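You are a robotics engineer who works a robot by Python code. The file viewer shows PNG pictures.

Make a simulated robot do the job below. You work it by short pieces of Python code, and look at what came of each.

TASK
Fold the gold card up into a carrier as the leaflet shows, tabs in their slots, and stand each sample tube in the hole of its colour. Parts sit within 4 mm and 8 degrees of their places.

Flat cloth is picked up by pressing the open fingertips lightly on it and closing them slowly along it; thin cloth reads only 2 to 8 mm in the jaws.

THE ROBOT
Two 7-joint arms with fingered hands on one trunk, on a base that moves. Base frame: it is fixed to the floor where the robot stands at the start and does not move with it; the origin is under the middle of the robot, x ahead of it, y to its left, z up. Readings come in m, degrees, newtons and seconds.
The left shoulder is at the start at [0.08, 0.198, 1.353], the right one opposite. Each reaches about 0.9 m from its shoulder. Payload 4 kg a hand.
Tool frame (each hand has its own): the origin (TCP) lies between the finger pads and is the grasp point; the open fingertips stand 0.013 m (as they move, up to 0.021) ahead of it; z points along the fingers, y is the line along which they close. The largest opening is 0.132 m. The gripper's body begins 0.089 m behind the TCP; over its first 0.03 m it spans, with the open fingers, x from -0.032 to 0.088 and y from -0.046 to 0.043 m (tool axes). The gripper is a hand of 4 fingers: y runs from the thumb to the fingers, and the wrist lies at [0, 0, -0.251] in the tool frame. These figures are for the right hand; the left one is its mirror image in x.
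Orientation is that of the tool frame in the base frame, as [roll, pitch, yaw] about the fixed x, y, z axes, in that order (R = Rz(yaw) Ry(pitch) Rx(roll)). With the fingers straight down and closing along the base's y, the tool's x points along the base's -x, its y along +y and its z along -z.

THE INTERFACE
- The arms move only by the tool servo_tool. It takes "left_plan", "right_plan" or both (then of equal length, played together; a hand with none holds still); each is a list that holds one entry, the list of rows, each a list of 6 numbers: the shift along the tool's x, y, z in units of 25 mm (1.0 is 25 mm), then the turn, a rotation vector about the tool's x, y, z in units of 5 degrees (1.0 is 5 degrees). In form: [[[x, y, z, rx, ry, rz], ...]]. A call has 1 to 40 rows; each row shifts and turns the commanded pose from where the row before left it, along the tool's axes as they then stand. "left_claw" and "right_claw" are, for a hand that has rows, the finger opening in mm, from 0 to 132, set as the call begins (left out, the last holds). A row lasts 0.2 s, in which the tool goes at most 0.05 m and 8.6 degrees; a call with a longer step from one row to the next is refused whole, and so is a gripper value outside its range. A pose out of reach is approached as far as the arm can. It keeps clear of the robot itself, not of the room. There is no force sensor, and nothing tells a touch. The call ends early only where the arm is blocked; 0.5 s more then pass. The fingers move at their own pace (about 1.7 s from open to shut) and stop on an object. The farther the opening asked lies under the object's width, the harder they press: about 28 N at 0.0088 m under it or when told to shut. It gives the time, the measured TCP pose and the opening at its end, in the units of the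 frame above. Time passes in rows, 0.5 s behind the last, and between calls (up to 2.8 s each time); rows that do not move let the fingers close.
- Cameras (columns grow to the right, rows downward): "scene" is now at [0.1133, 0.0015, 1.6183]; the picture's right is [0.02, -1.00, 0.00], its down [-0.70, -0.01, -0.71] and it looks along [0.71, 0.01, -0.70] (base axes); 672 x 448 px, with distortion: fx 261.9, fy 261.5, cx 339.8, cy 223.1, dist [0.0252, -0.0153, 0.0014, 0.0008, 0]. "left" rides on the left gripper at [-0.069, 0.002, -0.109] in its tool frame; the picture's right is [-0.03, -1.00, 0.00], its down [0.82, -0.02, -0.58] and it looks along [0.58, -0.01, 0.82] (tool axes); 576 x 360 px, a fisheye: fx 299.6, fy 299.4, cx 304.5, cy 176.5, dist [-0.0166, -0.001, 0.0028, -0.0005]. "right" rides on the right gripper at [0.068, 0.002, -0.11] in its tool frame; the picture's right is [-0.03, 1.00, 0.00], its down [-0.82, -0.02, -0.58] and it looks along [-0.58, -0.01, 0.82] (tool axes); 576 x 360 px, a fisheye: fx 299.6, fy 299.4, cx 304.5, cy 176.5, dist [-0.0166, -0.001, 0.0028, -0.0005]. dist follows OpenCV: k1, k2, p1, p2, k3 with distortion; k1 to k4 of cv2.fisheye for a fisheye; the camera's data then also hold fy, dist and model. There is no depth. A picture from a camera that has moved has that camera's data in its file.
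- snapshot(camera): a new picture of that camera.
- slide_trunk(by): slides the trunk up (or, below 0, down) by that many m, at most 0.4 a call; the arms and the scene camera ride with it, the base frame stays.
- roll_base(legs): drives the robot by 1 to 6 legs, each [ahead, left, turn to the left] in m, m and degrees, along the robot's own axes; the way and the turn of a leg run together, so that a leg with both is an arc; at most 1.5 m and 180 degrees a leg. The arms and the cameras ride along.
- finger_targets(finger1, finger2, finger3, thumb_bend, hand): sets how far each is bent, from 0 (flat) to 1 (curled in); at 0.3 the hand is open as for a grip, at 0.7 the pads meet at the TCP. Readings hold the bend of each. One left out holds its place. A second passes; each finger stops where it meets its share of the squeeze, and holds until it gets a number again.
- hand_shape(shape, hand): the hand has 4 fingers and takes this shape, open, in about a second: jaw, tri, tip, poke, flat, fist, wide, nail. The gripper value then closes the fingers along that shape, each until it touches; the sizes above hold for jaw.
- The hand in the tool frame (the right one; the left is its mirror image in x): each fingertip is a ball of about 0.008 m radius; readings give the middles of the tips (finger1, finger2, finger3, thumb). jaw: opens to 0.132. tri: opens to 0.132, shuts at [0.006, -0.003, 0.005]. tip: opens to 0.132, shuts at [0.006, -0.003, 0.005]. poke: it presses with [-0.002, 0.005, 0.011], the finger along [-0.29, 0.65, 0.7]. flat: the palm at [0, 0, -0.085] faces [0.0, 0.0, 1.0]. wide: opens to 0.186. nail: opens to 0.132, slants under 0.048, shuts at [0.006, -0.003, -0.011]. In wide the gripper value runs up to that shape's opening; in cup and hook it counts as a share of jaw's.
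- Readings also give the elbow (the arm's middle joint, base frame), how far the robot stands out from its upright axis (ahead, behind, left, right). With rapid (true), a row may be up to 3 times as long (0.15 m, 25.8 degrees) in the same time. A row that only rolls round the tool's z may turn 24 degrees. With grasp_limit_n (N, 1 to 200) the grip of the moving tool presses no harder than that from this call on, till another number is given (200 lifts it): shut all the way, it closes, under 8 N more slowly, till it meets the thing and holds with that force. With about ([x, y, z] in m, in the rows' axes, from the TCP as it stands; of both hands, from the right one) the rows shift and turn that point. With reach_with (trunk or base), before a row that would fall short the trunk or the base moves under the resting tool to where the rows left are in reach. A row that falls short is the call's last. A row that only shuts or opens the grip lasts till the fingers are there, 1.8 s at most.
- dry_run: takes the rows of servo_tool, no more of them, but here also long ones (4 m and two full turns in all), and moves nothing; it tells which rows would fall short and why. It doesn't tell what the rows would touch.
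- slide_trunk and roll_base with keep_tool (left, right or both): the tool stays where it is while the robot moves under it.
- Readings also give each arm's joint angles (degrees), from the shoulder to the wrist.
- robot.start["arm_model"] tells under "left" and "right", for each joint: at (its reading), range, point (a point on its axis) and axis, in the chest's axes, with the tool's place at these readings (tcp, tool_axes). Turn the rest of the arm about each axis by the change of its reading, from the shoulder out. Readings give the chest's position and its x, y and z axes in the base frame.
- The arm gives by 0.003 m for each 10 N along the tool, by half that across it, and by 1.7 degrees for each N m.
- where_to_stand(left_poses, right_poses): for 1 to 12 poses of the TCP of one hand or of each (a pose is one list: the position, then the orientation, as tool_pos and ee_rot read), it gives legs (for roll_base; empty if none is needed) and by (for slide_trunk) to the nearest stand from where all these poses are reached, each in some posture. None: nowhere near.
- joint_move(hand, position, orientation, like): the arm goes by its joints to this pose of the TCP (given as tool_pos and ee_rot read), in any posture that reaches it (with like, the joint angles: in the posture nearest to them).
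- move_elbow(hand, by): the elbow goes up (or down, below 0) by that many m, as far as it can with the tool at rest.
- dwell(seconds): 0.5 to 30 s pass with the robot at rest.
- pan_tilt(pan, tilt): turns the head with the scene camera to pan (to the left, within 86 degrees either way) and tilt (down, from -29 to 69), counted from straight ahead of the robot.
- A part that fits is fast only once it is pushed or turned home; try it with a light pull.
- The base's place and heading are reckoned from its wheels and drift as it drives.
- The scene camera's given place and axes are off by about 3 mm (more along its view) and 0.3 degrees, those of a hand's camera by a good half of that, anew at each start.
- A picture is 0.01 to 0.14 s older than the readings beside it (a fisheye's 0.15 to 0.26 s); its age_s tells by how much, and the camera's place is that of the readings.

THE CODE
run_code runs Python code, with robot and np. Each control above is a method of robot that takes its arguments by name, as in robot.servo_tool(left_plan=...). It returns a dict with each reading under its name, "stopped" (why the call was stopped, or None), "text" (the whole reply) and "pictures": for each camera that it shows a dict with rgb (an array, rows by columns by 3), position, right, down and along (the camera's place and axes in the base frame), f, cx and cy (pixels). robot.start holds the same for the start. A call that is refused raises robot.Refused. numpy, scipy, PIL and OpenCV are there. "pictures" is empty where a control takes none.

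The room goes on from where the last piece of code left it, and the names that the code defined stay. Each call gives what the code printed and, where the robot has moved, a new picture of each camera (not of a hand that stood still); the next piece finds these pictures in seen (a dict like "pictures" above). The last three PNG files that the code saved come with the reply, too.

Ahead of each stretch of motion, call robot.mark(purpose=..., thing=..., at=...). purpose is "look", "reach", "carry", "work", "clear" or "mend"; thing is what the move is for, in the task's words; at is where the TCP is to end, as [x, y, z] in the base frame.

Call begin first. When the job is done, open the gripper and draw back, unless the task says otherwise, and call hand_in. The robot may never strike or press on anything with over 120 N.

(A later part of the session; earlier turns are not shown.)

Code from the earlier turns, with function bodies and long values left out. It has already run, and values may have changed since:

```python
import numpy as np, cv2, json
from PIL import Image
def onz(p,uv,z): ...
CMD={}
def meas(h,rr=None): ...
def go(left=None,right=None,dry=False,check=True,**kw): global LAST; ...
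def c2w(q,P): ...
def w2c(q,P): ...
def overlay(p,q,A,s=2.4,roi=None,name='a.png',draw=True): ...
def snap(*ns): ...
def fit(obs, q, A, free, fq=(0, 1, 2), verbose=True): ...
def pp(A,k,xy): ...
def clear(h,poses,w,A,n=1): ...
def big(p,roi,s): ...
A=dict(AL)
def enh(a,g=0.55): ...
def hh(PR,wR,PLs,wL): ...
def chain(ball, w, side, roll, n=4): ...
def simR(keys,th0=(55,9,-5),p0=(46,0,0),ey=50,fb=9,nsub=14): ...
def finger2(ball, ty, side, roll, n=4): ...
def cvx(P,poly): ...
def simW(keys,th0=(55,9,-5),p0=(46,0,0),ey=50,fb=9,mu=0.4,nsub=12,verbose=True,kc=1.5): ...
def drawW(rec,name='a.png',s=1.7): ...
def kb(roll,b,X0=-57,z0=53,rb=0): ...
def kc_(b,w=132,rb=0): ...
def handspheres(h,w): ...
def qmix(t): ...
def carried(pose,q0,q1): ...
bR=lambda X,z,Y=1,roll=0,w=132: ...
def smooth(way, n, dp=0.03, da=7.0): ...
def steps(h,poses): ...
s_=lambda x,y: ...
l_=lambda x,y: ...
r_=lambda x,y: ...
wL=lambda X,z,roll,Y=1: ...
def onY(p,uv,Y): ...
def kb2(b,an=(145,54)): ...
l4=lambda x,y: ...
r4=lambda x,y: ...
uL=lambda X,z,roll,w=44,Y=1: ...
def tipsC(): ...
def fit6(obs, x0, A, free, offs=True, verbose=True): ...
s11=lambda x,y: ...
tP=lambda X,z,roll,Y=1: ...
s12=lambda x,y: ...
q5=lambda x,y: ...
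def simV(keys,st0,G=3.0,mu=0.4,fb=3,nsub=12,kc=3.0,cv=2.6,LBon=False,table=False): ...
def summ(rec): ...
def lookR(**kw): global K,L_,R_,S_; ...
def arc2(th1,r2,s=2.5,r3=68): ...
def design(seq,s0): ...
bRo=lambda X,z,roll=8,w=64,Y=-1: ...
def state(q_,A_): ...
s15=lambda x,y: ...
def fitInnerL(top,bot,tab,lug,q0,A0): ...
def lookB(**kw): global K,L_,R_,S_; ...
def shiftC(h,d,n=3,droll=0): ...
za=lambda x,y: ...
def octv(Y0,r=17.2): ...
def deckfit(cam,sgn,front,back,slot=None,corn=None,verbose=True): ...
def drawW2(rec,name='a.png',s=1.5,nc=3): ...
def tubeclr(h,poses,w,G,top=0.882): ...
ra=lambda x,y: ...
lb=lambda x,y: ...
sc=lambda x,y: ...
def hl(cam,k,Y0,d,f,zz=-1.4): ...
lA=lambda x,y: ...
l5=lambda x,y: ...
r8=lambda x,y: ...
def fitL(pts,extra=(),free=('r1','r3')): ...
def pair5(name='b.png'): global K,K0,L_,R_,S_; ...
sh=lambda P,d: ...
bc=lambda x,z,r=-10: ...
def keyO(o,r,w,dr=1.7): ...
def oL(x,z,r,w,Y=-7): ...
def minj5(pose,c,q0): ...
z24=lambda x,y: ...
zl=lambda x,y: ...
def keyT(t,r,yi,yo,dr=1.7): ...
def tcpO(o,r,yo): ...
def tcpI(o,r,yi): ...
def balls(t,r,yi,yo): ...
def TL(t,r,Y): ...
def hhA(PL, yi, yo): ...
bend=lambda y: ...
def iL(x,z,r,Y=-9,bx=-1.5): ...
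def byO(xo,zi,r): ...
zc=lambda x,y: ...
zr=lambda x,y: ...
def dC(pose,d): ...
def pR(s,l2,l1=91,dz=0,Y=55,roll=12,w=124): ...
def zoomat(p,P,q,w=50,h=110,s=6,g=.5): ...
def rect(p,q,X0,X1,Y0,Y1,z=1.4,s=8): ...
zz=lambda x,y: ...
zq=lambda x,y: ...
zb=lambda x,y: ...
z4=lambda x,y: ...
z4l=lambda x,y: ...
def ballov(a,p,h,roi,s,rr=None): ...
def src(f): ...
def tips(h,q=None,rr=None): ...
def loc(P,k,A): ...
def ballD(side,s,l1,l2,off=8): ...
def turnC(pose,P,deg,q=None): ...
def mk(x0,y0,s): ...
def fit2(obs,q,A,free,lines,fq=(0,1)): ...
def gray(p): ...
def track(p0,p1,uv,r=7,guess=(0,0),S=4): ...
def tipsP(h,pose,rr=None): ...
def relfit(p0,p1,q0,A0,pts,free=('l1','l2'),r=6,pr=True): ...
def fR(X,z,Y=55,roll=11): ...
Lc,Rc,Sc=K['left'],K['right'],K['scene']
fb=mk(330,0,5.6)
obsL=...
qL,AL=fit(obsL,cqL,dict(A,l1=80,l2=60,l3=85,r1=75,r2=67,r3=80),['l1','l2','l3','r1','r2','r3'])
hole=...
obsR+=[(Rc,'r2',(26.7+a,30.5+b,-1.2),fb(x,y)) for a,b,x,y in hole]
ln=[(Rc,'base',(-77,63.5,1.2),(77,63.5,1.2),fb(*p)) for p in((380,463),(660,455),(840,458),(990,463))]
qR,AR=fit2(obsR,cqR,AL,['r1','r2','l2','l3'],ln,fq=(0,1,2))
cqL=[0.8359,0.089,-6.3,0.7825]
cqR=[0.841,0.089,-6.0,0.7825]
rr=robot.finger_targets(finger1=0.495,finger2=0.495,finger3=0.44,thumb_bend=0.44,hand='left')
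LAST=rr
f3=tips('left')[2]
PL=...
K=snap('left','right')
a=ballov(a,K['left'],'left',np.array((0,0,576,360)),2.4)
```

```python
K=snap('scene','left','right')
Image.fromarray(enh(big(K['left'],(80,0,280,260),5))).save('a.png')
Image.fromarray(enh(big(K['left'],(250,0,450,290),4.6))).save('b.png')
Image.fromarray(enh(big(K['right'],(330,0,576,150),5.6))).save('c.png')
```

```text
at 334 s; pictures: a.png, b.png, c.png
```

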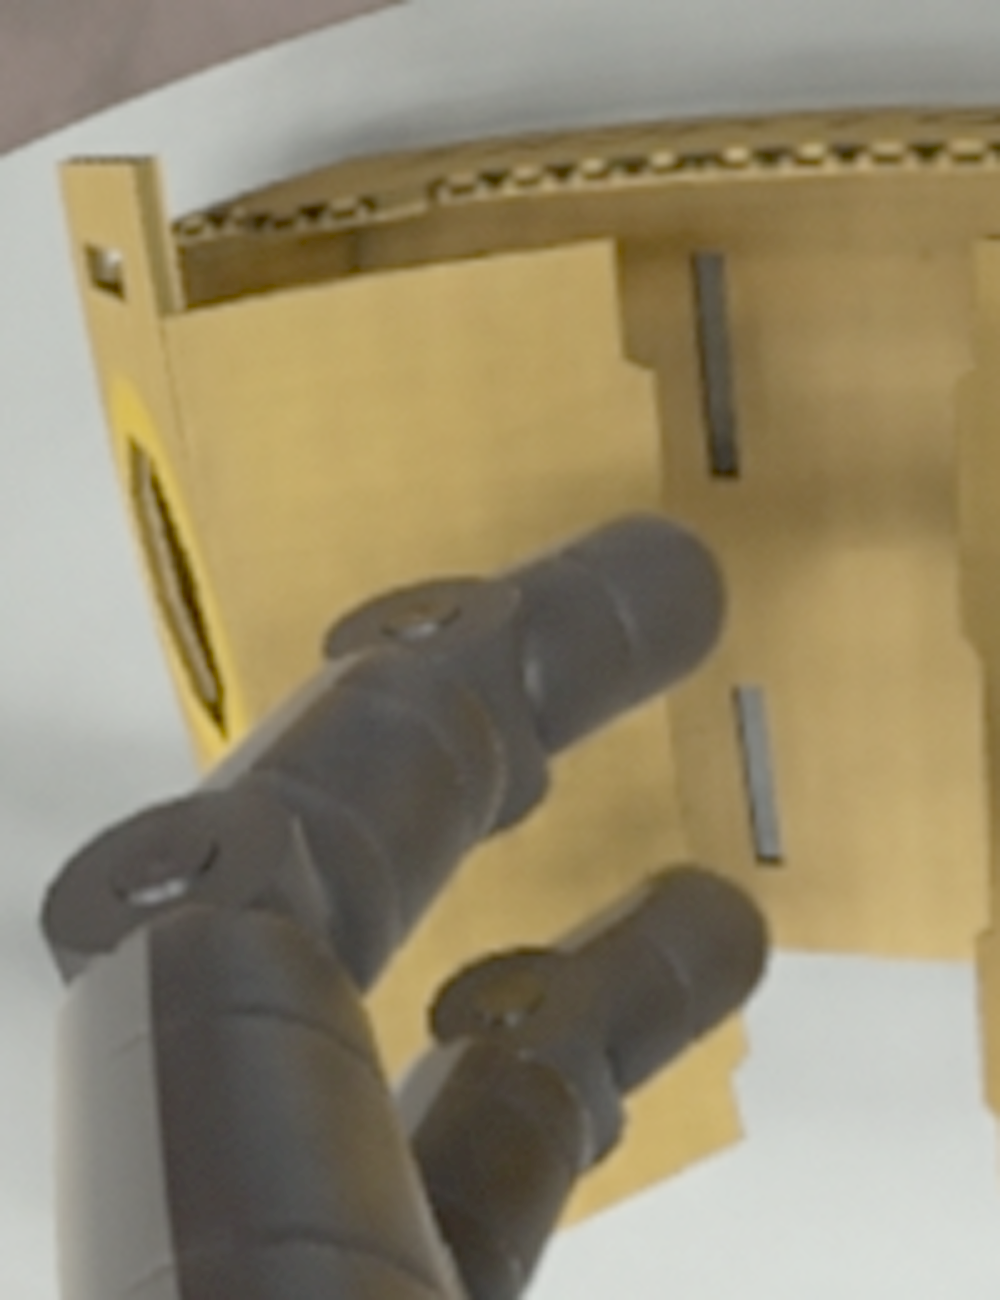

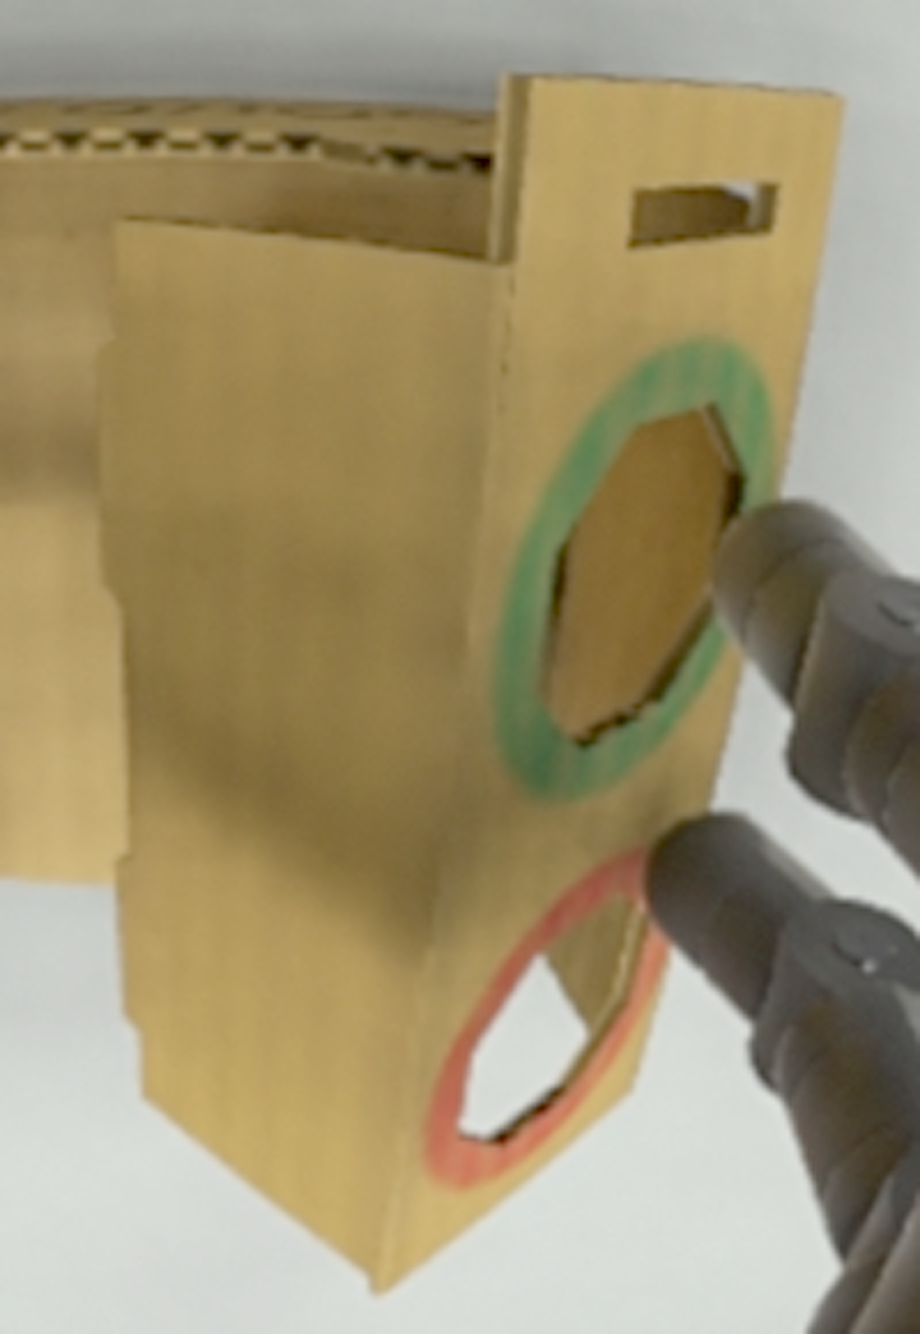

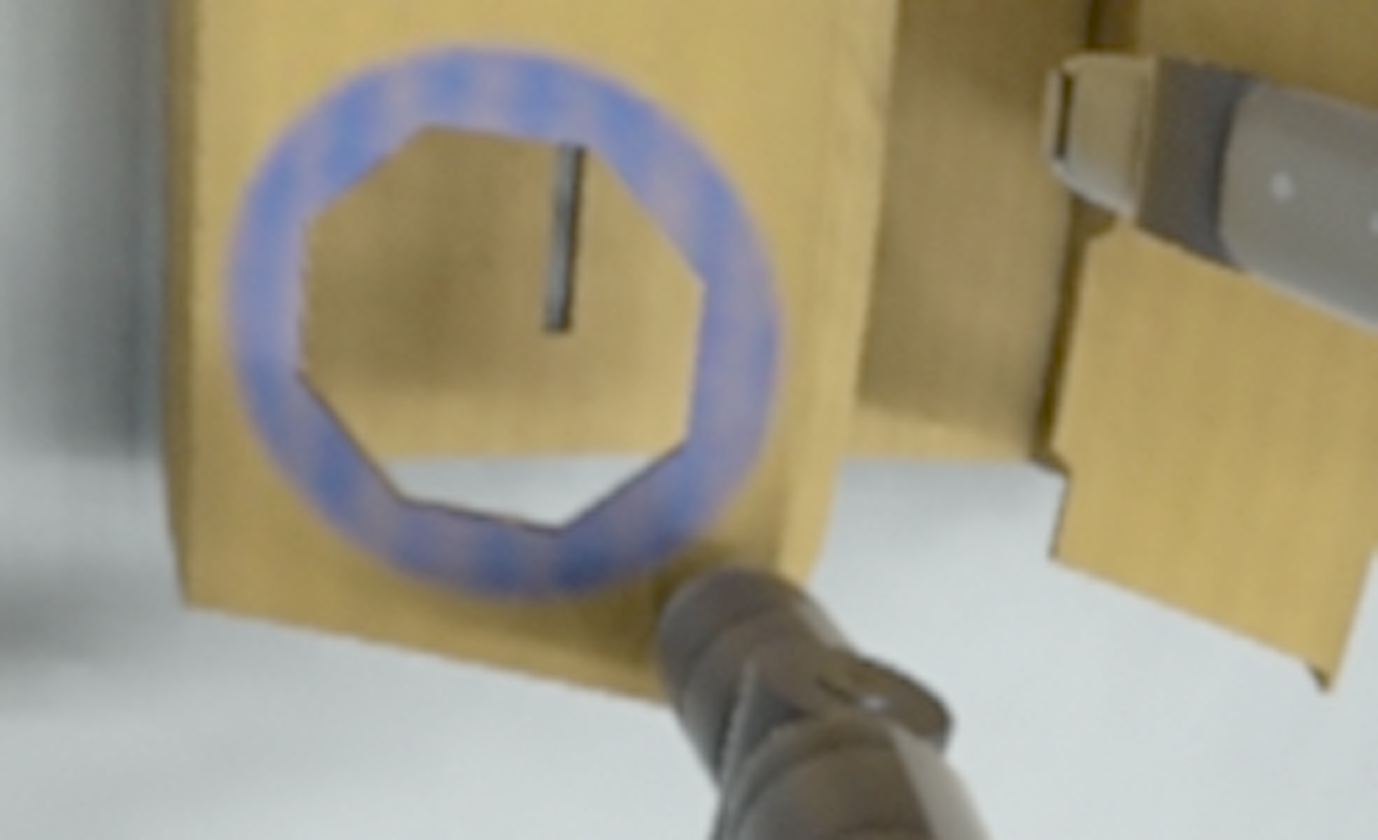

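```python
Lc,Rc=K['left'],K['right'];fa=mk(80,0,5);fb=mk(250,0,4.6);fc=mk(330,0,5.6)
obsL=[(Lc,'base',(26.2,-46.5,1.2),fa(692,255)),(Lc,'base',(21.8,-46.5,1.2),fa(723,253)),(Lc,'base',(26.2,-15.5,1.2),fa(710,478)),(Lc,'base',(21.8,-15.5,1.2),fa(739,476)),
(Lc,'base',(26.2,15.5,1.2),fa(733,688)),(Lc,'base',(21.8,15.5,1.2),fa(760,686)),(Lc,'base',(26.2,46.5,1.2),fa(757,864)),(Lc,'base',(21.8,46.5,1.2),fa(784,864)),
(Lc,'r3',(43.5,-58,-1.2),fa(614,238)),(Lc,'r3',(43.5,-45,-1.2),fa(624,360)),(Lc,'r3',(46.5,-44,-1.2),fa(655,371)),(Lc,'r3',(0,-62.5,-1.2),fa(165,319)),(Lc,'r3',(43.5,57,-1.2),fa(745,1137)),(Lc,'r3',(46.5,44,-1.2),fa(748,1047)),
(Lc,'r2',(-1,-77,-1.2),fa(59,165)),(Lc,'r2',(54.5,-77,-1.2),fa(137,167)),
(Lc,'l2',(-1,-77,-1.2),fb(845,98)),(Lc,'l2',(54.5,-77,-1.2),fb(528,79)),(Lc,'l2',(54.5,63.5,-1.2),fb(383,1294)),(Lc,'l2',(-1,63.5,-1.2),fb(634,1088)),
(Lc,'l2',(39.5,-67.5,-1.2),fb(633,189)),(Lc,'l2',(13.5,-67.5,-1.2),fb(779,183)),(Lc,'l2',(13.5,-62.5,-1.2),fb(774,234)),(Lc,'l2',(39.5,-62.5,-1.2),fb(627,249)),
(Lc,'l3',(43.5,-58,-1.2),fb(116,222)),(Lc,'l3',(0,-62.5,-1.2),fb(505,268)),(Lc,'l3',(43.5,57,-1.2),fb(143,1097)),(Lc,'l3',(46.5,44,-1.2),fb(125,1012)),(Lc,'l3',(46.5,18,-1.2),fb(116,862))]
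qL,AL=fit(obsL,cqL,dict(A,l1=70,l2=60),['l1','l2','l3','r1','r2','r3'],fq=(0,1,2,3))
qL,AL=fit(obsL,cqL,dict(A,l1=70,l2=60),['l1','l2','l3','r1','r2','r3'],fq=(0,1,2))
obsR=[(Rc,'r2',(-1,63.5,-1.2),fc(185,604)),(Rc,'l2',(53.7,63.5,-1.2),fc(1330,692)),(Rc,'l3',(43.5,57,-1.2),fc(1052,558)),(Rc,'l3',(46.5,44,-1.2),fc(1052,452)),
(Rc,'base',(26.2,46.5,1.2),fc(542,332)),(Rc,'base',(21.8,46.5,1.2),fc(572,333)),(Rc,'base',(77,63.5,0),fc(163,462)),(Rc,'base',(-76,63.5,1.2),fc(1032,462))]
hole=[(-7.15,-17.25,426,124),(7.15,-17.25,588,145),(17.25,-7.15,704,283),(17.25,7.15,688,441),(7.15,17.25,562,532),(-7.15,17.25,402,500),(-17.25,7.15,300,374),(-17.25,-7.15,305,222)]
obsR+=[(Rc,'r2',(26.7+a,30.5+b,-1.2),fc(x,y)) for a,b,x,y in hole]
qR,AR=fit2(obsR,cqR,AL,['r1','r2','l2','l3'],[],fq=(0,1,2))
def truetips(h,K,q):
    T,R=meas(h);raw=robot.snapshot(camera=h)['pictures'][h]
    Tp=raw['position']-R@np.array([-0.069,0.002,-0.109] if h=='left' else [0.068,0.002,-0.11]);return w2c(q,Tp+np.array(LAST[h+'_fingertips'])@R.T)
tt=truetips('left',K,qL);print(tt.round(1))
for uv,i in((fa(635,604),0),(fa(688,947),1),(fb(722,886),2),(fb(795,582),3)): print(w2c(qL,onz(Lc,uv,c2w(qL,tt[i])[0][2])).round(1))
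print(loc(tt[2:],'l2',AL).round(1));tr=truetips('right',K,qR);print(tr.round(1),loc(tr[:1],'r2',AR).round(1))
```

```text
[ 0.8358  0.0895 -6.118   0.7832] {'e': 89.0, 'r1': 74.5, 'r2': 64.7, 'r3': 86.8, 'l1': 73.2, 'l2': 60.3, 'l3': 87.3} res [[-0.3, 1.3], [0.0, 1.4], [0.0, 1.2], [0.4, 1.5], [-0.1, -0.6], [0.3, 0.0], [-0.1, -0.4], [-0.1, -0.1], [0.1, 1.9], [0.5, 2.7], [-0.2, 1.0], [0.4, -0.3], [-0.2, -2.2], [0.2, -0.4], [-0.1, -1.9], [-1.7, -1.4], [1.0, -1.0], [1.2, -0.6], [-0.0, 1.9], [0.2, -0.3], [0.3, 0.6], [-0.4, -0.1], [-0.7, -0.5], [0.2, 0.3], [-0.1, 1.7], [-0.6, -0.7], [-0.3, -1.6], [-0.3, 0.0], [-0.1, -0.8]]
[ 0.8361  0.0896 -6.1027  0.7825] {'e': 89.0, 'r1': 73.6, 'r2': 65.7, 'r3': 85.4, 'l1': 72.7, 'l2': 60.7, 'l3': 86.7} res [[-0.2, 1.4], [0.1, 1.5], [0.1, 1.1], [0.4, 1.4], [-0.0, -0.8], [0.3, -0.2], [-0.1, -0.7], [-0.1, -0.4], [0.0, 2.2], [0.5, 2.9], [-0.1, 1.2], [0.4, -0.3], [-0.2, -2.3], [0.3, -0.5], [-0.1, -1.6], [-1.6, -1.1], [0.6, -0.9], [1.4, -0.2], [0.3, 1.0], [0.2, -1.0], [0.2, 0.8], [-0.6, -0.0], [-1.0, -0.5], [0.2, 0.3], [-0.2, 1.9], [-0.3, -0.7], [-0.3, -1.9], [-0.4, -0.2], [-0.2, -1.0]]
[ 0.8399  0.0887 -5.512   0.7825] {'e': 89.0, 'r1': 73.0, 'r2': 63.5, 'r3': 85.4, 'l1': 72.7, 'l2': 61.1, 'l3': 82.2} res [[0.6, 1.7], [0.8, -0.3], [-0.2, 0.3], [-0.4, 0.1], [-0.1, 0.7], [-0.6, 0.6], [1.7, 2.2], [-1.1, -0.3], [-0.4, -0.8], [0.6, -0.5], [-0.5, -0.3], [-0.9, 0.6], [-0.9, -0.4], [0.3, -0.3], [0.6, -0.1], [0.5, -0.5]]
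[[  9.3 -31.8  73.1]
 [  9.9   3.6  73.6]
 [-83.8   4.1  65.4]
 [-83.4 -32.3  66.6]]
[[  8.2 -31.7  73.1]]
[[ 8.4  5.4 73.6]]
[[-87.    7.1  65.4]]
[[-86.  -31.2  66.6]]
[[ 21.2   4.1  11.2]
 [ 22.3 -32.3  11.8]]
[[ 56.7  54.3  82.3]
 [ 57.3  91.   81.3]
 [203.7  85.9  52.4]
 [201.4  49.8  52.5]] [[51.6 54.3  6.1]]
at 334 s; pictures: none, as the robot has not moved
```

```python
cqL=qL;cqR=[0.8399,0.0887,-5.8,0.7825];A.update(l1=72.7,l2=60.8,l3=84,r1=73.3,r2=64.5,r3=84)
cq=cqR
print(tipsP('right',CMD['right']).round(1))
def fRd(s,r1,r2,off=8.3,dz=0,roll=11,Y=55):
    b=ballD(1,s,r1,r2,off);return fR(b[0],b[1]+dz,Y,roll)
PR=[fRd(46,73.3,64.5,12),fRd(45,74,65.5),fRd(45,78,71),fRd(45,82,75),fRd(45,86,78.5),fRd(45,89,81),fRd(45,90.5,84)]
print([tipsP('right',p)[0].round(1).tolist() for p in PR]);steps('right',PR)
hh(PR,132,[CMD['left']],78)
robot.mark(purpose='work',thing='right deck: lug slot over the end wall tab, holding the card',at=PR[-1][0].tolist())
rr=robot.finger_targets(finger1=0.3,finger2=0.3,finger3=0.3,thumb_bend=0.3,hand='right');LAST=rr
go(right=PR)
print(tips('right').round(1),LAST['right_bend'])
K=snap('left','right');A.update(r1=90.5,r2=83.5,r3=84)
overlay(K['left'],cqL,A,name='a.png');overlay(K['right'],cqR,A,s=5.6,roi=(330,0,576,150),name='b.png');
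```

```text
[[ 57.1  53.4  82.9]
 [ 57.6  90.1  82.1]
 [204.1  85.5  53.7]
 [201.9  49.4  53.6]]
[[63.3, 54.8, 82.1], [60.0, 54.8, 78.0], [51.5, 54.8, 73.5], [44.6, 54.8, 69.0], [38.5, 54.8, 64.1], [34.5, 54.8, 60.2], [32.2, 54.8, 56.8]]
right mm [7, 5, 10, 8, 8, 6, 4] deg [1.5, 0.0, 0.0, 0.0, 0.0, 0.0, 0.0]
0:f1.0/f2.3 55 | 1:f1.0/f2.2 53 | 2:f1.0/f2.1 48 | 3:f1.0/f2.0 45 | 4:f1.0/f2.0 42 | 5:f1.1/f2.0 41 | 6:f1.2/f2.0 41
t 337.0 stopped None
  left pos [ 1.2229 -0.5376  0.8582] err mm [-1.7  0.5 -1.1] deg [ 0.  -0.1 -0.1] w 0.078 q [-15.8, -3.9, 56.1, 63.5, 120.0, 153.0, 36.5]
  right pos [ 1.389  -0.5396  0.8303] err mm [-1.2  1.7  0.1] deg [0.1 0.2 0.2] w 0.1342 q [-7.2, 19.3, 21.6, 72.4, 135.8, 142.6, 51.5]
NOTE ["right joints allow a turn about the tool's z of: [120.0, -230.0]"]
[[ 29.4  55.5  57.9]
 [ 29.7  92.   56.3]
 [176.2  91.8  27.4]
 [175.1  55.7  27.4]] [0.29, 0.3, 0.3, 0.3]
at 337 s; pictures: scene, right, a.png, b.png
```

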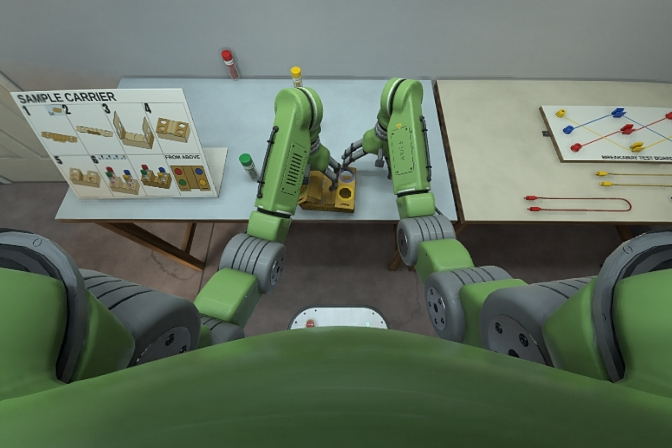

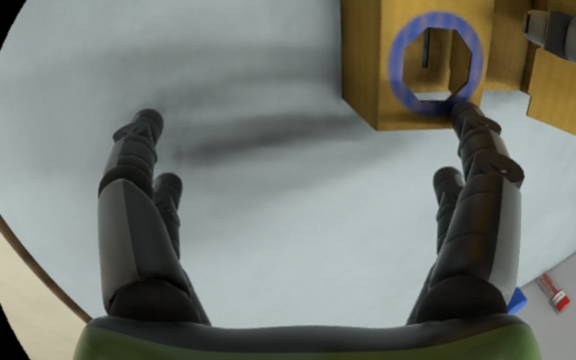

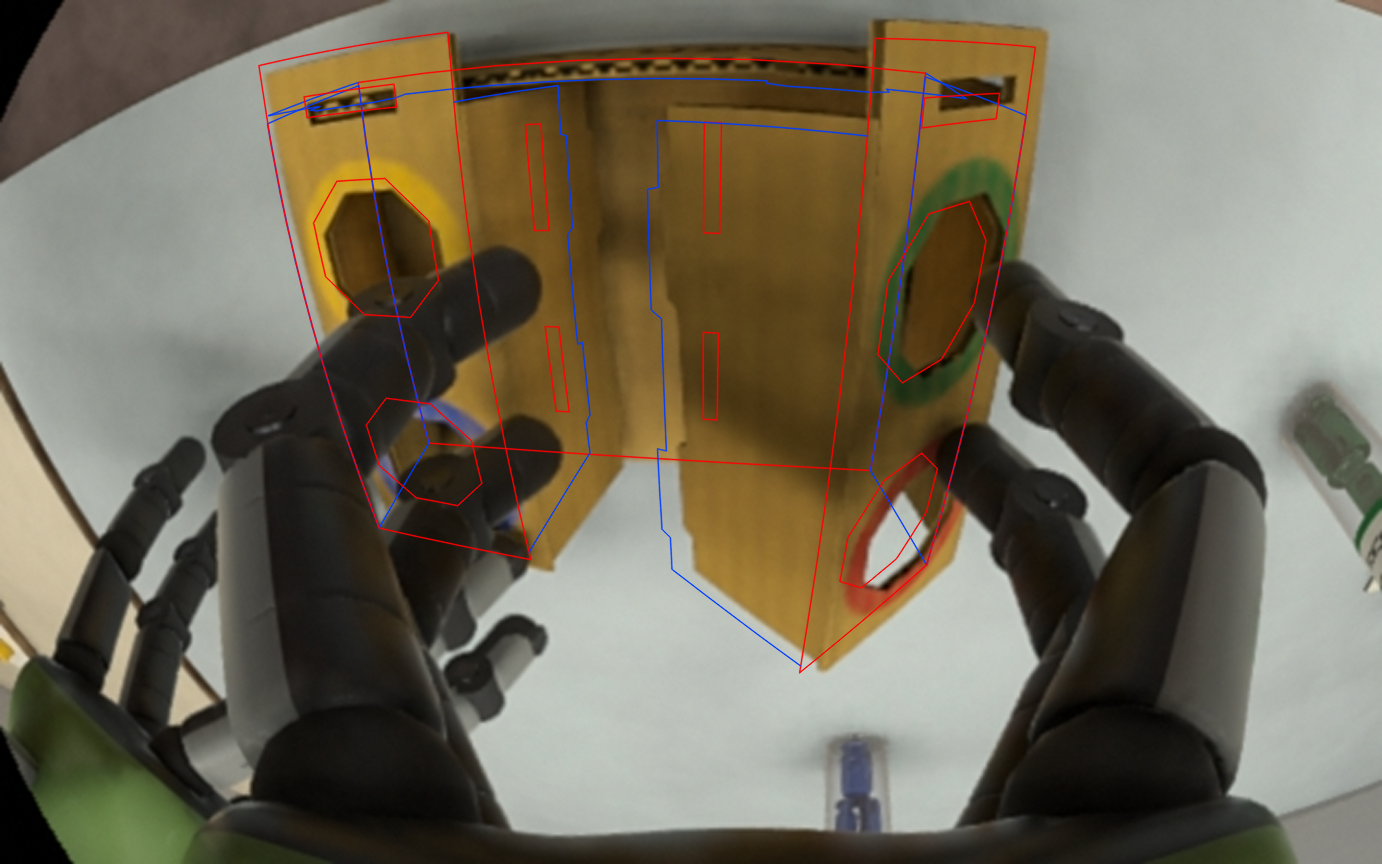

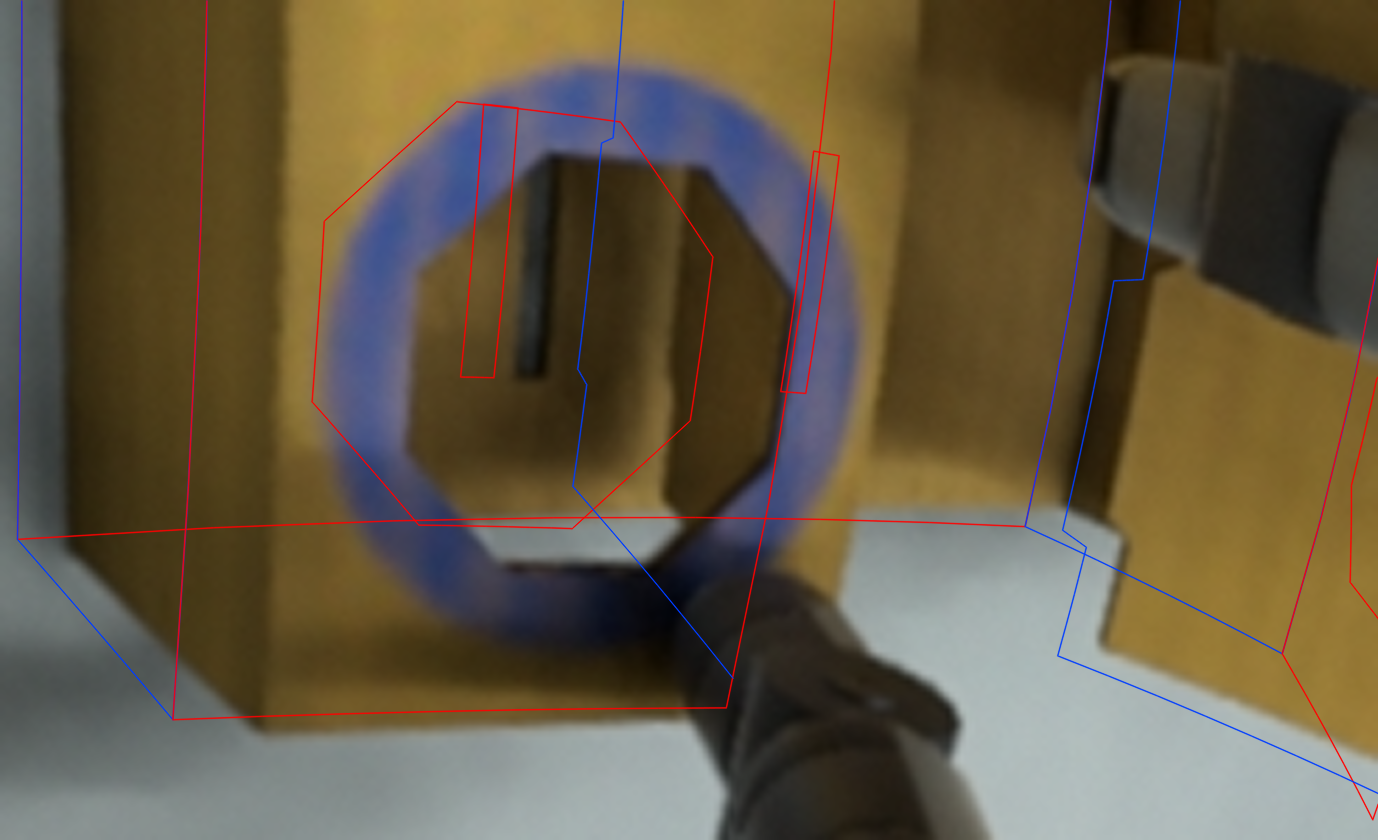

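```python
K=snap('left','right')
Image.fromarray(enh(big(K['left'],(90,0,290,260),5))).save('a.png')
Image.fromarray(enh(big(K['left'],(260,0,460,290),4.6))).save('b.png')
Image.fromarray(enh(big(K['right'],(330,0,576,150),5.6))).save('c.png')
```

```text
at 337 s; pictures: a.png, b.png, c.png
```

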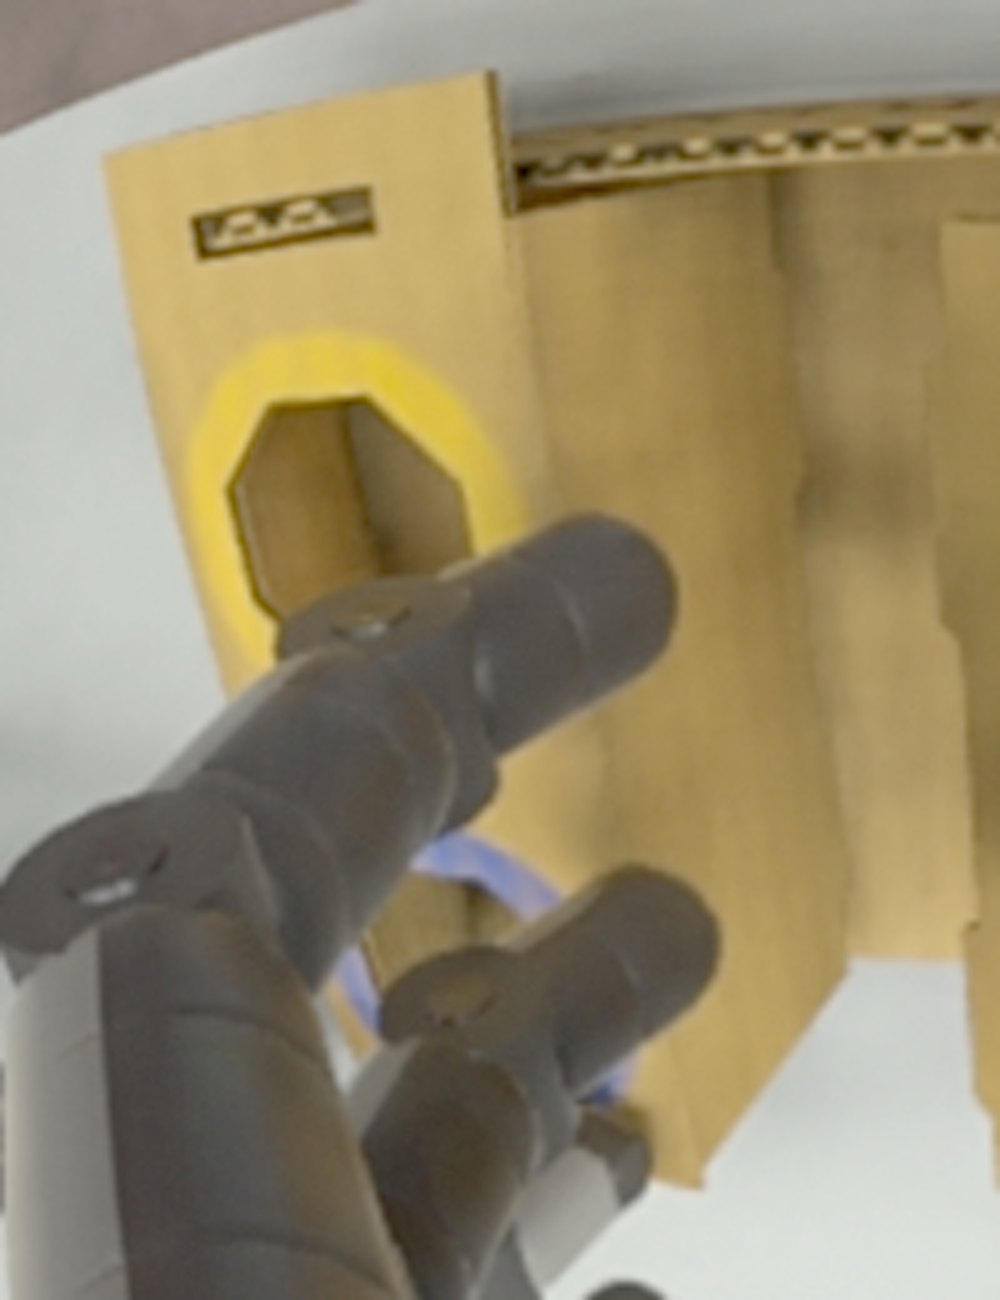

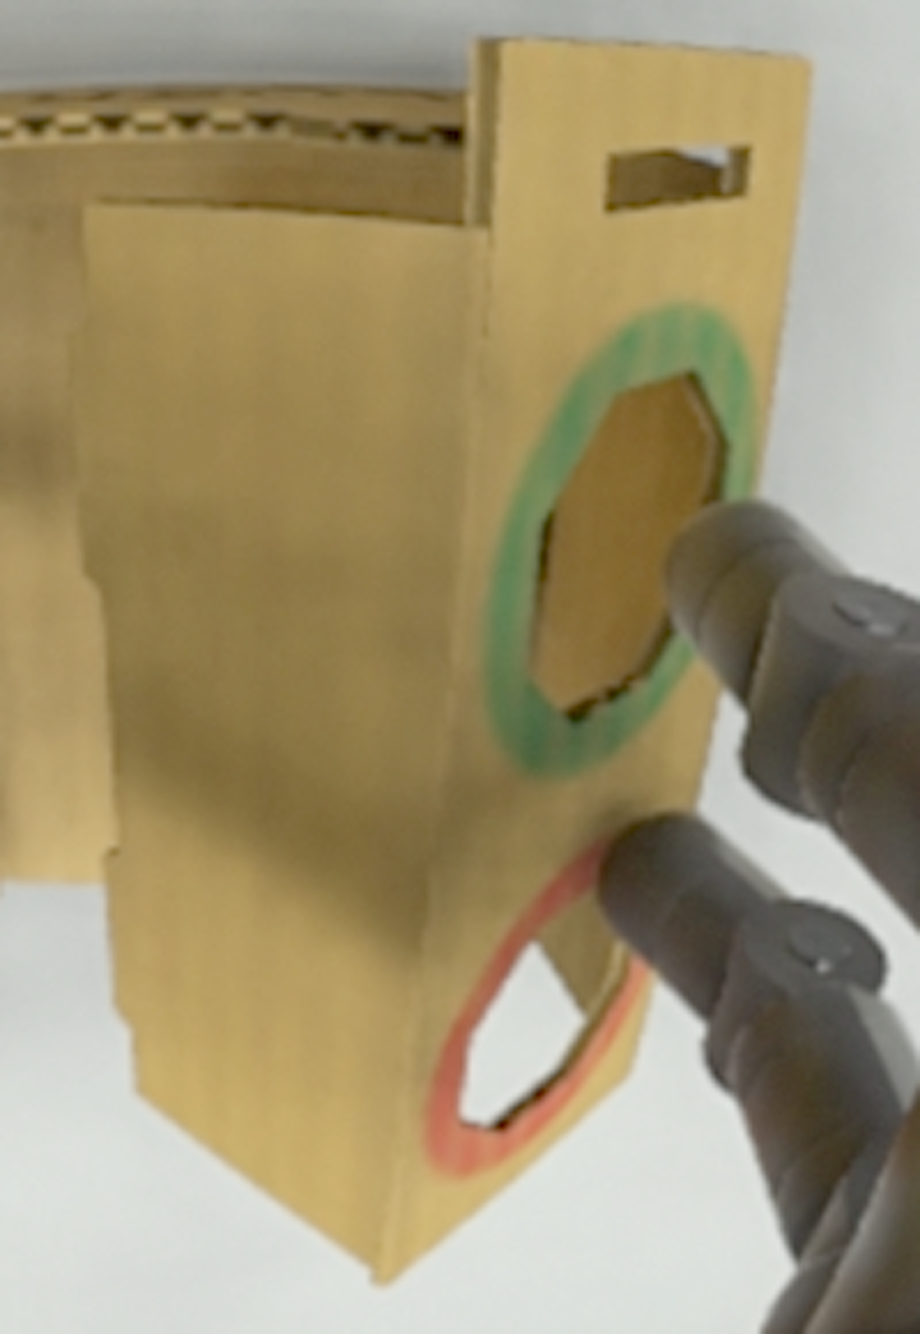

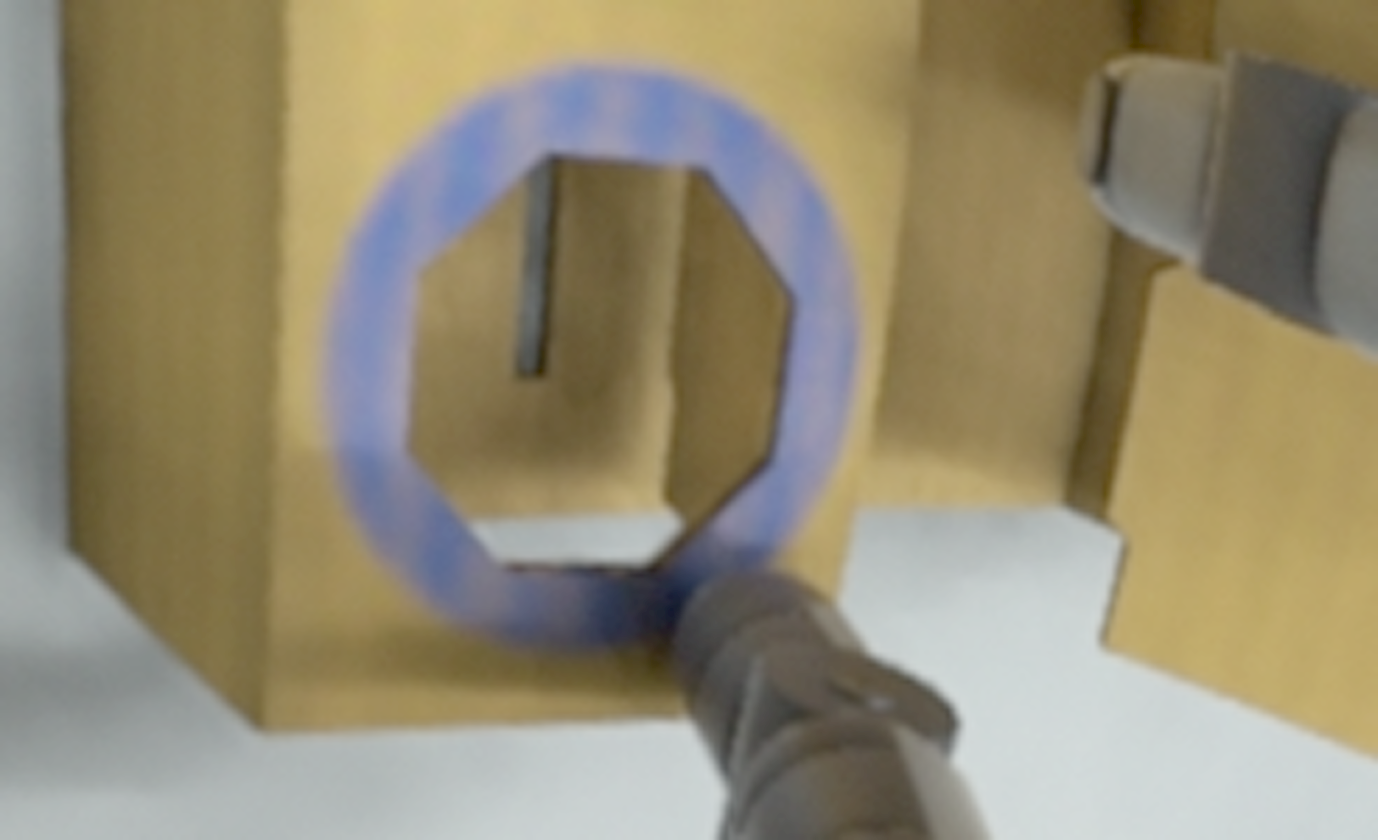

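```python
Lc,Rc=K['left'],K['right'];fa=mk(90,0,5);fb=mk(260,0,4.6);fc=mk(330,0,5.6)
obsL=[(Lc,'r2',(-1,-77,-1.2),fa(103,158)),(Lc,'r2',(54.5,-77,-1.2),fa(485,70)),(Lc,'r2',(54.5,63.5,-1.2),fa(700,1189)),(Lc,'r3',(43.5,57,-1.2),fa(848,968)),
(Lc,'r2',(39.5,-67.5,-1.2),fa(372,186)),(Lc,'r2',(13.5,-67.5,-1.2),fa(191,217)),(Lc,'r2',(13.5,-62.5,-1.2),fa(199,263)),(Lc,'r2',(39.5,-62.5,-1.2),fa(377,231)),
(Lc,'l2',(-1,-77,-1.2),fb(813,59)),(Lc,'l2',(54.5,-77,-1.2),fb(497,42)),(Lc,'l2',(54.5,63.5,-1.2),fb(386,1286)),(Lc,'l2',(-1,63.5,-1.2),fb(630,1078)),
(Lc,'l2',(39.5,-67.5,-1.2),fb(608,153)),(Lc,'l2',(13.5,-67.5,-1.2),fb(751,145)),(Lc,'l2',(13.5,-62.5,-1.2),fb(746,196)),(Lc,'l2',(39.5,-62.5,-1.2),fb(605,212)),
(Lc,'l3',(43.5,-58,-1.2),fb(85,208)),(Lc,'l3',(0,-62.5,-1.2),fb(485,231)),(Lc,'l3',(43.5,57,-1.2),fb(137,1093)),(Lc,'l3',(46.5,44,-1.2),fb(116,1008)),(Lc,'l3',(46.5,18,-1.2),fb(106,857))]
qL,AL=fit(obsL,cqL,A,['r1','r2','r3'])
obsR=[(Rc,'r2',(-1,63.5,-1.2),fc(262,735)),(Rc,'r3',(43.5,57,1.2),fc(663,497)),(Rc,'l3',(43.5,57,-1.2),fc(1102,645)),
(Rc,'base',(26.2,46.5,1.2),fc(514,377)),(Rc,'base',(21.8,46.5,1.2),fc(546,378)),(Rc,'base',(78,63.5,0),fc(68,547)),(Rc,'base',(-76,63.5,1.2),fc(1063,506))]
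hole=[(-7.15,-17.25,551,152),(7.15,-17.25,706,166),(17.25,-7.15,795,294),(17.25,7.15,772,464),(7.15,17.25,657,572),(-7.15,17.25,502,571),(-17.25,7.15,406,450),(-17.25,-7.15,417,272)]
obsR+=[(Rc,'r2',(26.7+a,30.5+b,-1.2),fc(x,y)) for a,b,x,y in hole]
qR,AR=fit2(obsR,cqR,AL,['r1','r2','r3'],[],fq=(0,1,2))
tt=truetips('left',K,qL);print(tt.round(1))
for uv,i in((fb(676,886),2),(fb(749,582),3)): b=w2c(qL,onz(Lc,uv,c2w(qL,tt[i])[0][2]));print(b.round(1),loc(b,'l2',AL).round(1))
tr=truetips('right',K,qR);print(tr.round(1),loc(tr[:1],'r2',AR).round(1),pp(AR,'r3',(46.5,0)).round(1))
```

```text
[ 0.8319  0.0893 -3.9064  0.7825] {'e': 89.0, 'r1': 91.8, 'r2': 78.8, 'r3': 82.0, 'l1': 72.7, 'l2': 60.8, 'l3': 84.0} res [[-2.1, -0.6], [0.0, 0.1], [0.1, 1.2], [0.2, -0.8], [-0.0, -0.0], [0.0, 0.1], [0.0, -0.4], [0.4, 0.7], [0.8, -0.6], [2.2, -0.4], [1.3, 0.3], [1.5, -2.9], [0.5, 0.5], [-0.3, 0.1], [-0.2, -0.2], [0.2, 0.4], [-2.4, 2.2], [-0.2, -0.4], [-1.4, -0.4], [-1.5, 1.3], [-2.2, 0.1]]
[ 0.8354  0.0887 -3.379   0.7825] {'e': 89.0, 'r1': 92.8, 'r2': 77.8, 'r3': 82.8, 'l1': 72.7, 'l2': 60.8, 'l3': 84.0} res [[-0.1, 2.0], [0.0, -0.0], [-0.3, 0.5], [-0.1, 1.6], [-0.0, 1.3], [0.9, 2.3], [-0.6, 0.2], [-1.7, -0.5], [-0.3, -0.3], [0.5, 0.4], [0.9, -1.0], [0.8, -1.0], [1.4, -0.9], [-0.4, -0.4], [-0.7, -0.3]]
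[[ 12.4 -31.4  73.2]
 [ 14.3   4.   73.6]
 [-79.2   8.1  65.3]
 [-80.3 -28.3  66.6]]
[[-82.4  11.3  65.3]] [[22.1 11.3 10.2]]
[[-82.9 -27.1  66.6]] [[ 22.6 -27.1  11.5]]
[[ 36.3  54.8  57.8]
 [ 38.2  91.3  56.2]
 [184.6  84.9  27.3]
 [182.   48.9  27.3]] [[40.2 54.8  7. ]] [[8.6 0.  8.5]]
at 337 s; pictures: none, as the robot has not moved
```

```python
cqL=qL;cqR=[0.8354,0.0887,-3.6,0.7825];A.update(r1=92,r2=78.5,r3=82.5)
cq=cqR
PR=[dC(CMD['right'],(0,0,z)) for z in(-3,-6.5,-10)]
cq=cqL
b0=np.array([-82.4,9.5,65.3]);C0=turnC(CMD['left'],b0,2.3)
def pLd(s,l1,l2,off=6.5,Y=2):
    b=ballD(-1,s,l1,l2,off);return dC(C0,np.array([b[0],Y,b[1]])-b0)
PL=[pLd(19.5,72.7,60.8,11.5,6),pLd(18,72.7,60.8,10.5),pLd(18,72.7,60.8,9.5),pLd(18,73,67),pLd(18,71,76),pLd(18,67,85),pLd(18,62,92),pLd(18,56,99)]
steps('left',PL);print([tipsP('left',p)[[1,2]].round(0).tolist() for p in PL])
hh(PR+[PR[-1]]*5,132,PL,78)
robot.mark(purpose='mend',thing='left deck crease: bend it further so it no longer springs the box open',at=PL[-1][0].tolist())
go(left=PL,right=PR)
print(tips('left').round(1),tips('right').round(1),LAST['left_bend'],LAST['right_bend'])
K=snap('left','right');A.update(l1=56,l2=99,r1=91.5,r2=86,r3=81)
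overlay(K['left'],cqL,A,name='a.png');overlay(K['right'],cqR,A,s=5.6,roi=(330,0,576,150),name='b.png');
```

```text
left mm [2, 4, 1, 5, 2, 3, 4, 5] deg [2.3, 0.0, 0.0, 0.0, 0.0, 0.0, 0.0, 0.0]
[[[14.0, 4.0, 74.0], [-80.0, 5.0, 66.0]], [[13.0, 0.0, 72.0], [-80.0, 1.0, 64.0]], [[14.0, 0.0, 72.0], [-80.0, 1.0, 63.0]], [[18.0, 0.0, 69.0], [-75.0, 1.0, 60.0]], [[19.0, 0.0, 67.0], [-75.0, 1.0, 59.0]], [[17.0, 0.0, 65.0], [-76.0, 1.0, 57.0]], [[14.0, 0.0, 62.0], [-79.0, 1.0, 54.0]], [[11.0, 0.0, 60.0], [-83.0, 1.0, 52.0]]]
0:f1.2/f2.0 42 | 1:f1.2/f2.0 45 | 2:f1.3/f2.0 46 | 3:f1.2/f2.0 43 | 4:f1.2/f2.0 43 | 5:f1.2/f2.0 43 | 6:f1.1/f2.0 44 | 7:f1.1/f2.0 45
t 339.1 stopped None
  left pos [ 1.2166 -0.5385  0.8456] err mm [-1.1  1.6  1.4] deg [ 0.4  0.1 -0.1] w 0.0789 q [-15.4, -5.1, 53.8, 65.5, 123.0, 148.9, 41.6]
  right pos [ 1.391  -0.54    0.8222] err mm [0.8 1.3 2. ] deg [0.4 0.7 0.3] w 0.1372 q [-6.8, 19.6, 19.6, 72.5, 138.7, 139.4, 53.4]
NOTE ["left joints allow a turn about the tool's z of: [230.0, -140.0]", "right joints allow a turn about the tool's z of: [120.0, -230.0]"]
[[  8.2 -34.3  60.5]
 [  8.8   1.1  61.1]
 [-86.3   2.4  53.8]
 [-84.5 -34.7  54.6]] [[ 35.2  55.4  51.8]
 [ 39.7  91.6  49. ]
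 [185.8  86.1  18.6]
 [183.4  50.   18.5]] [0.49, 0.49, 0.43, 0.46] [0.26, 0.3, 0.3, 0.3]
at 339 s; pictures: scene, right, left, a.png, b.png
```

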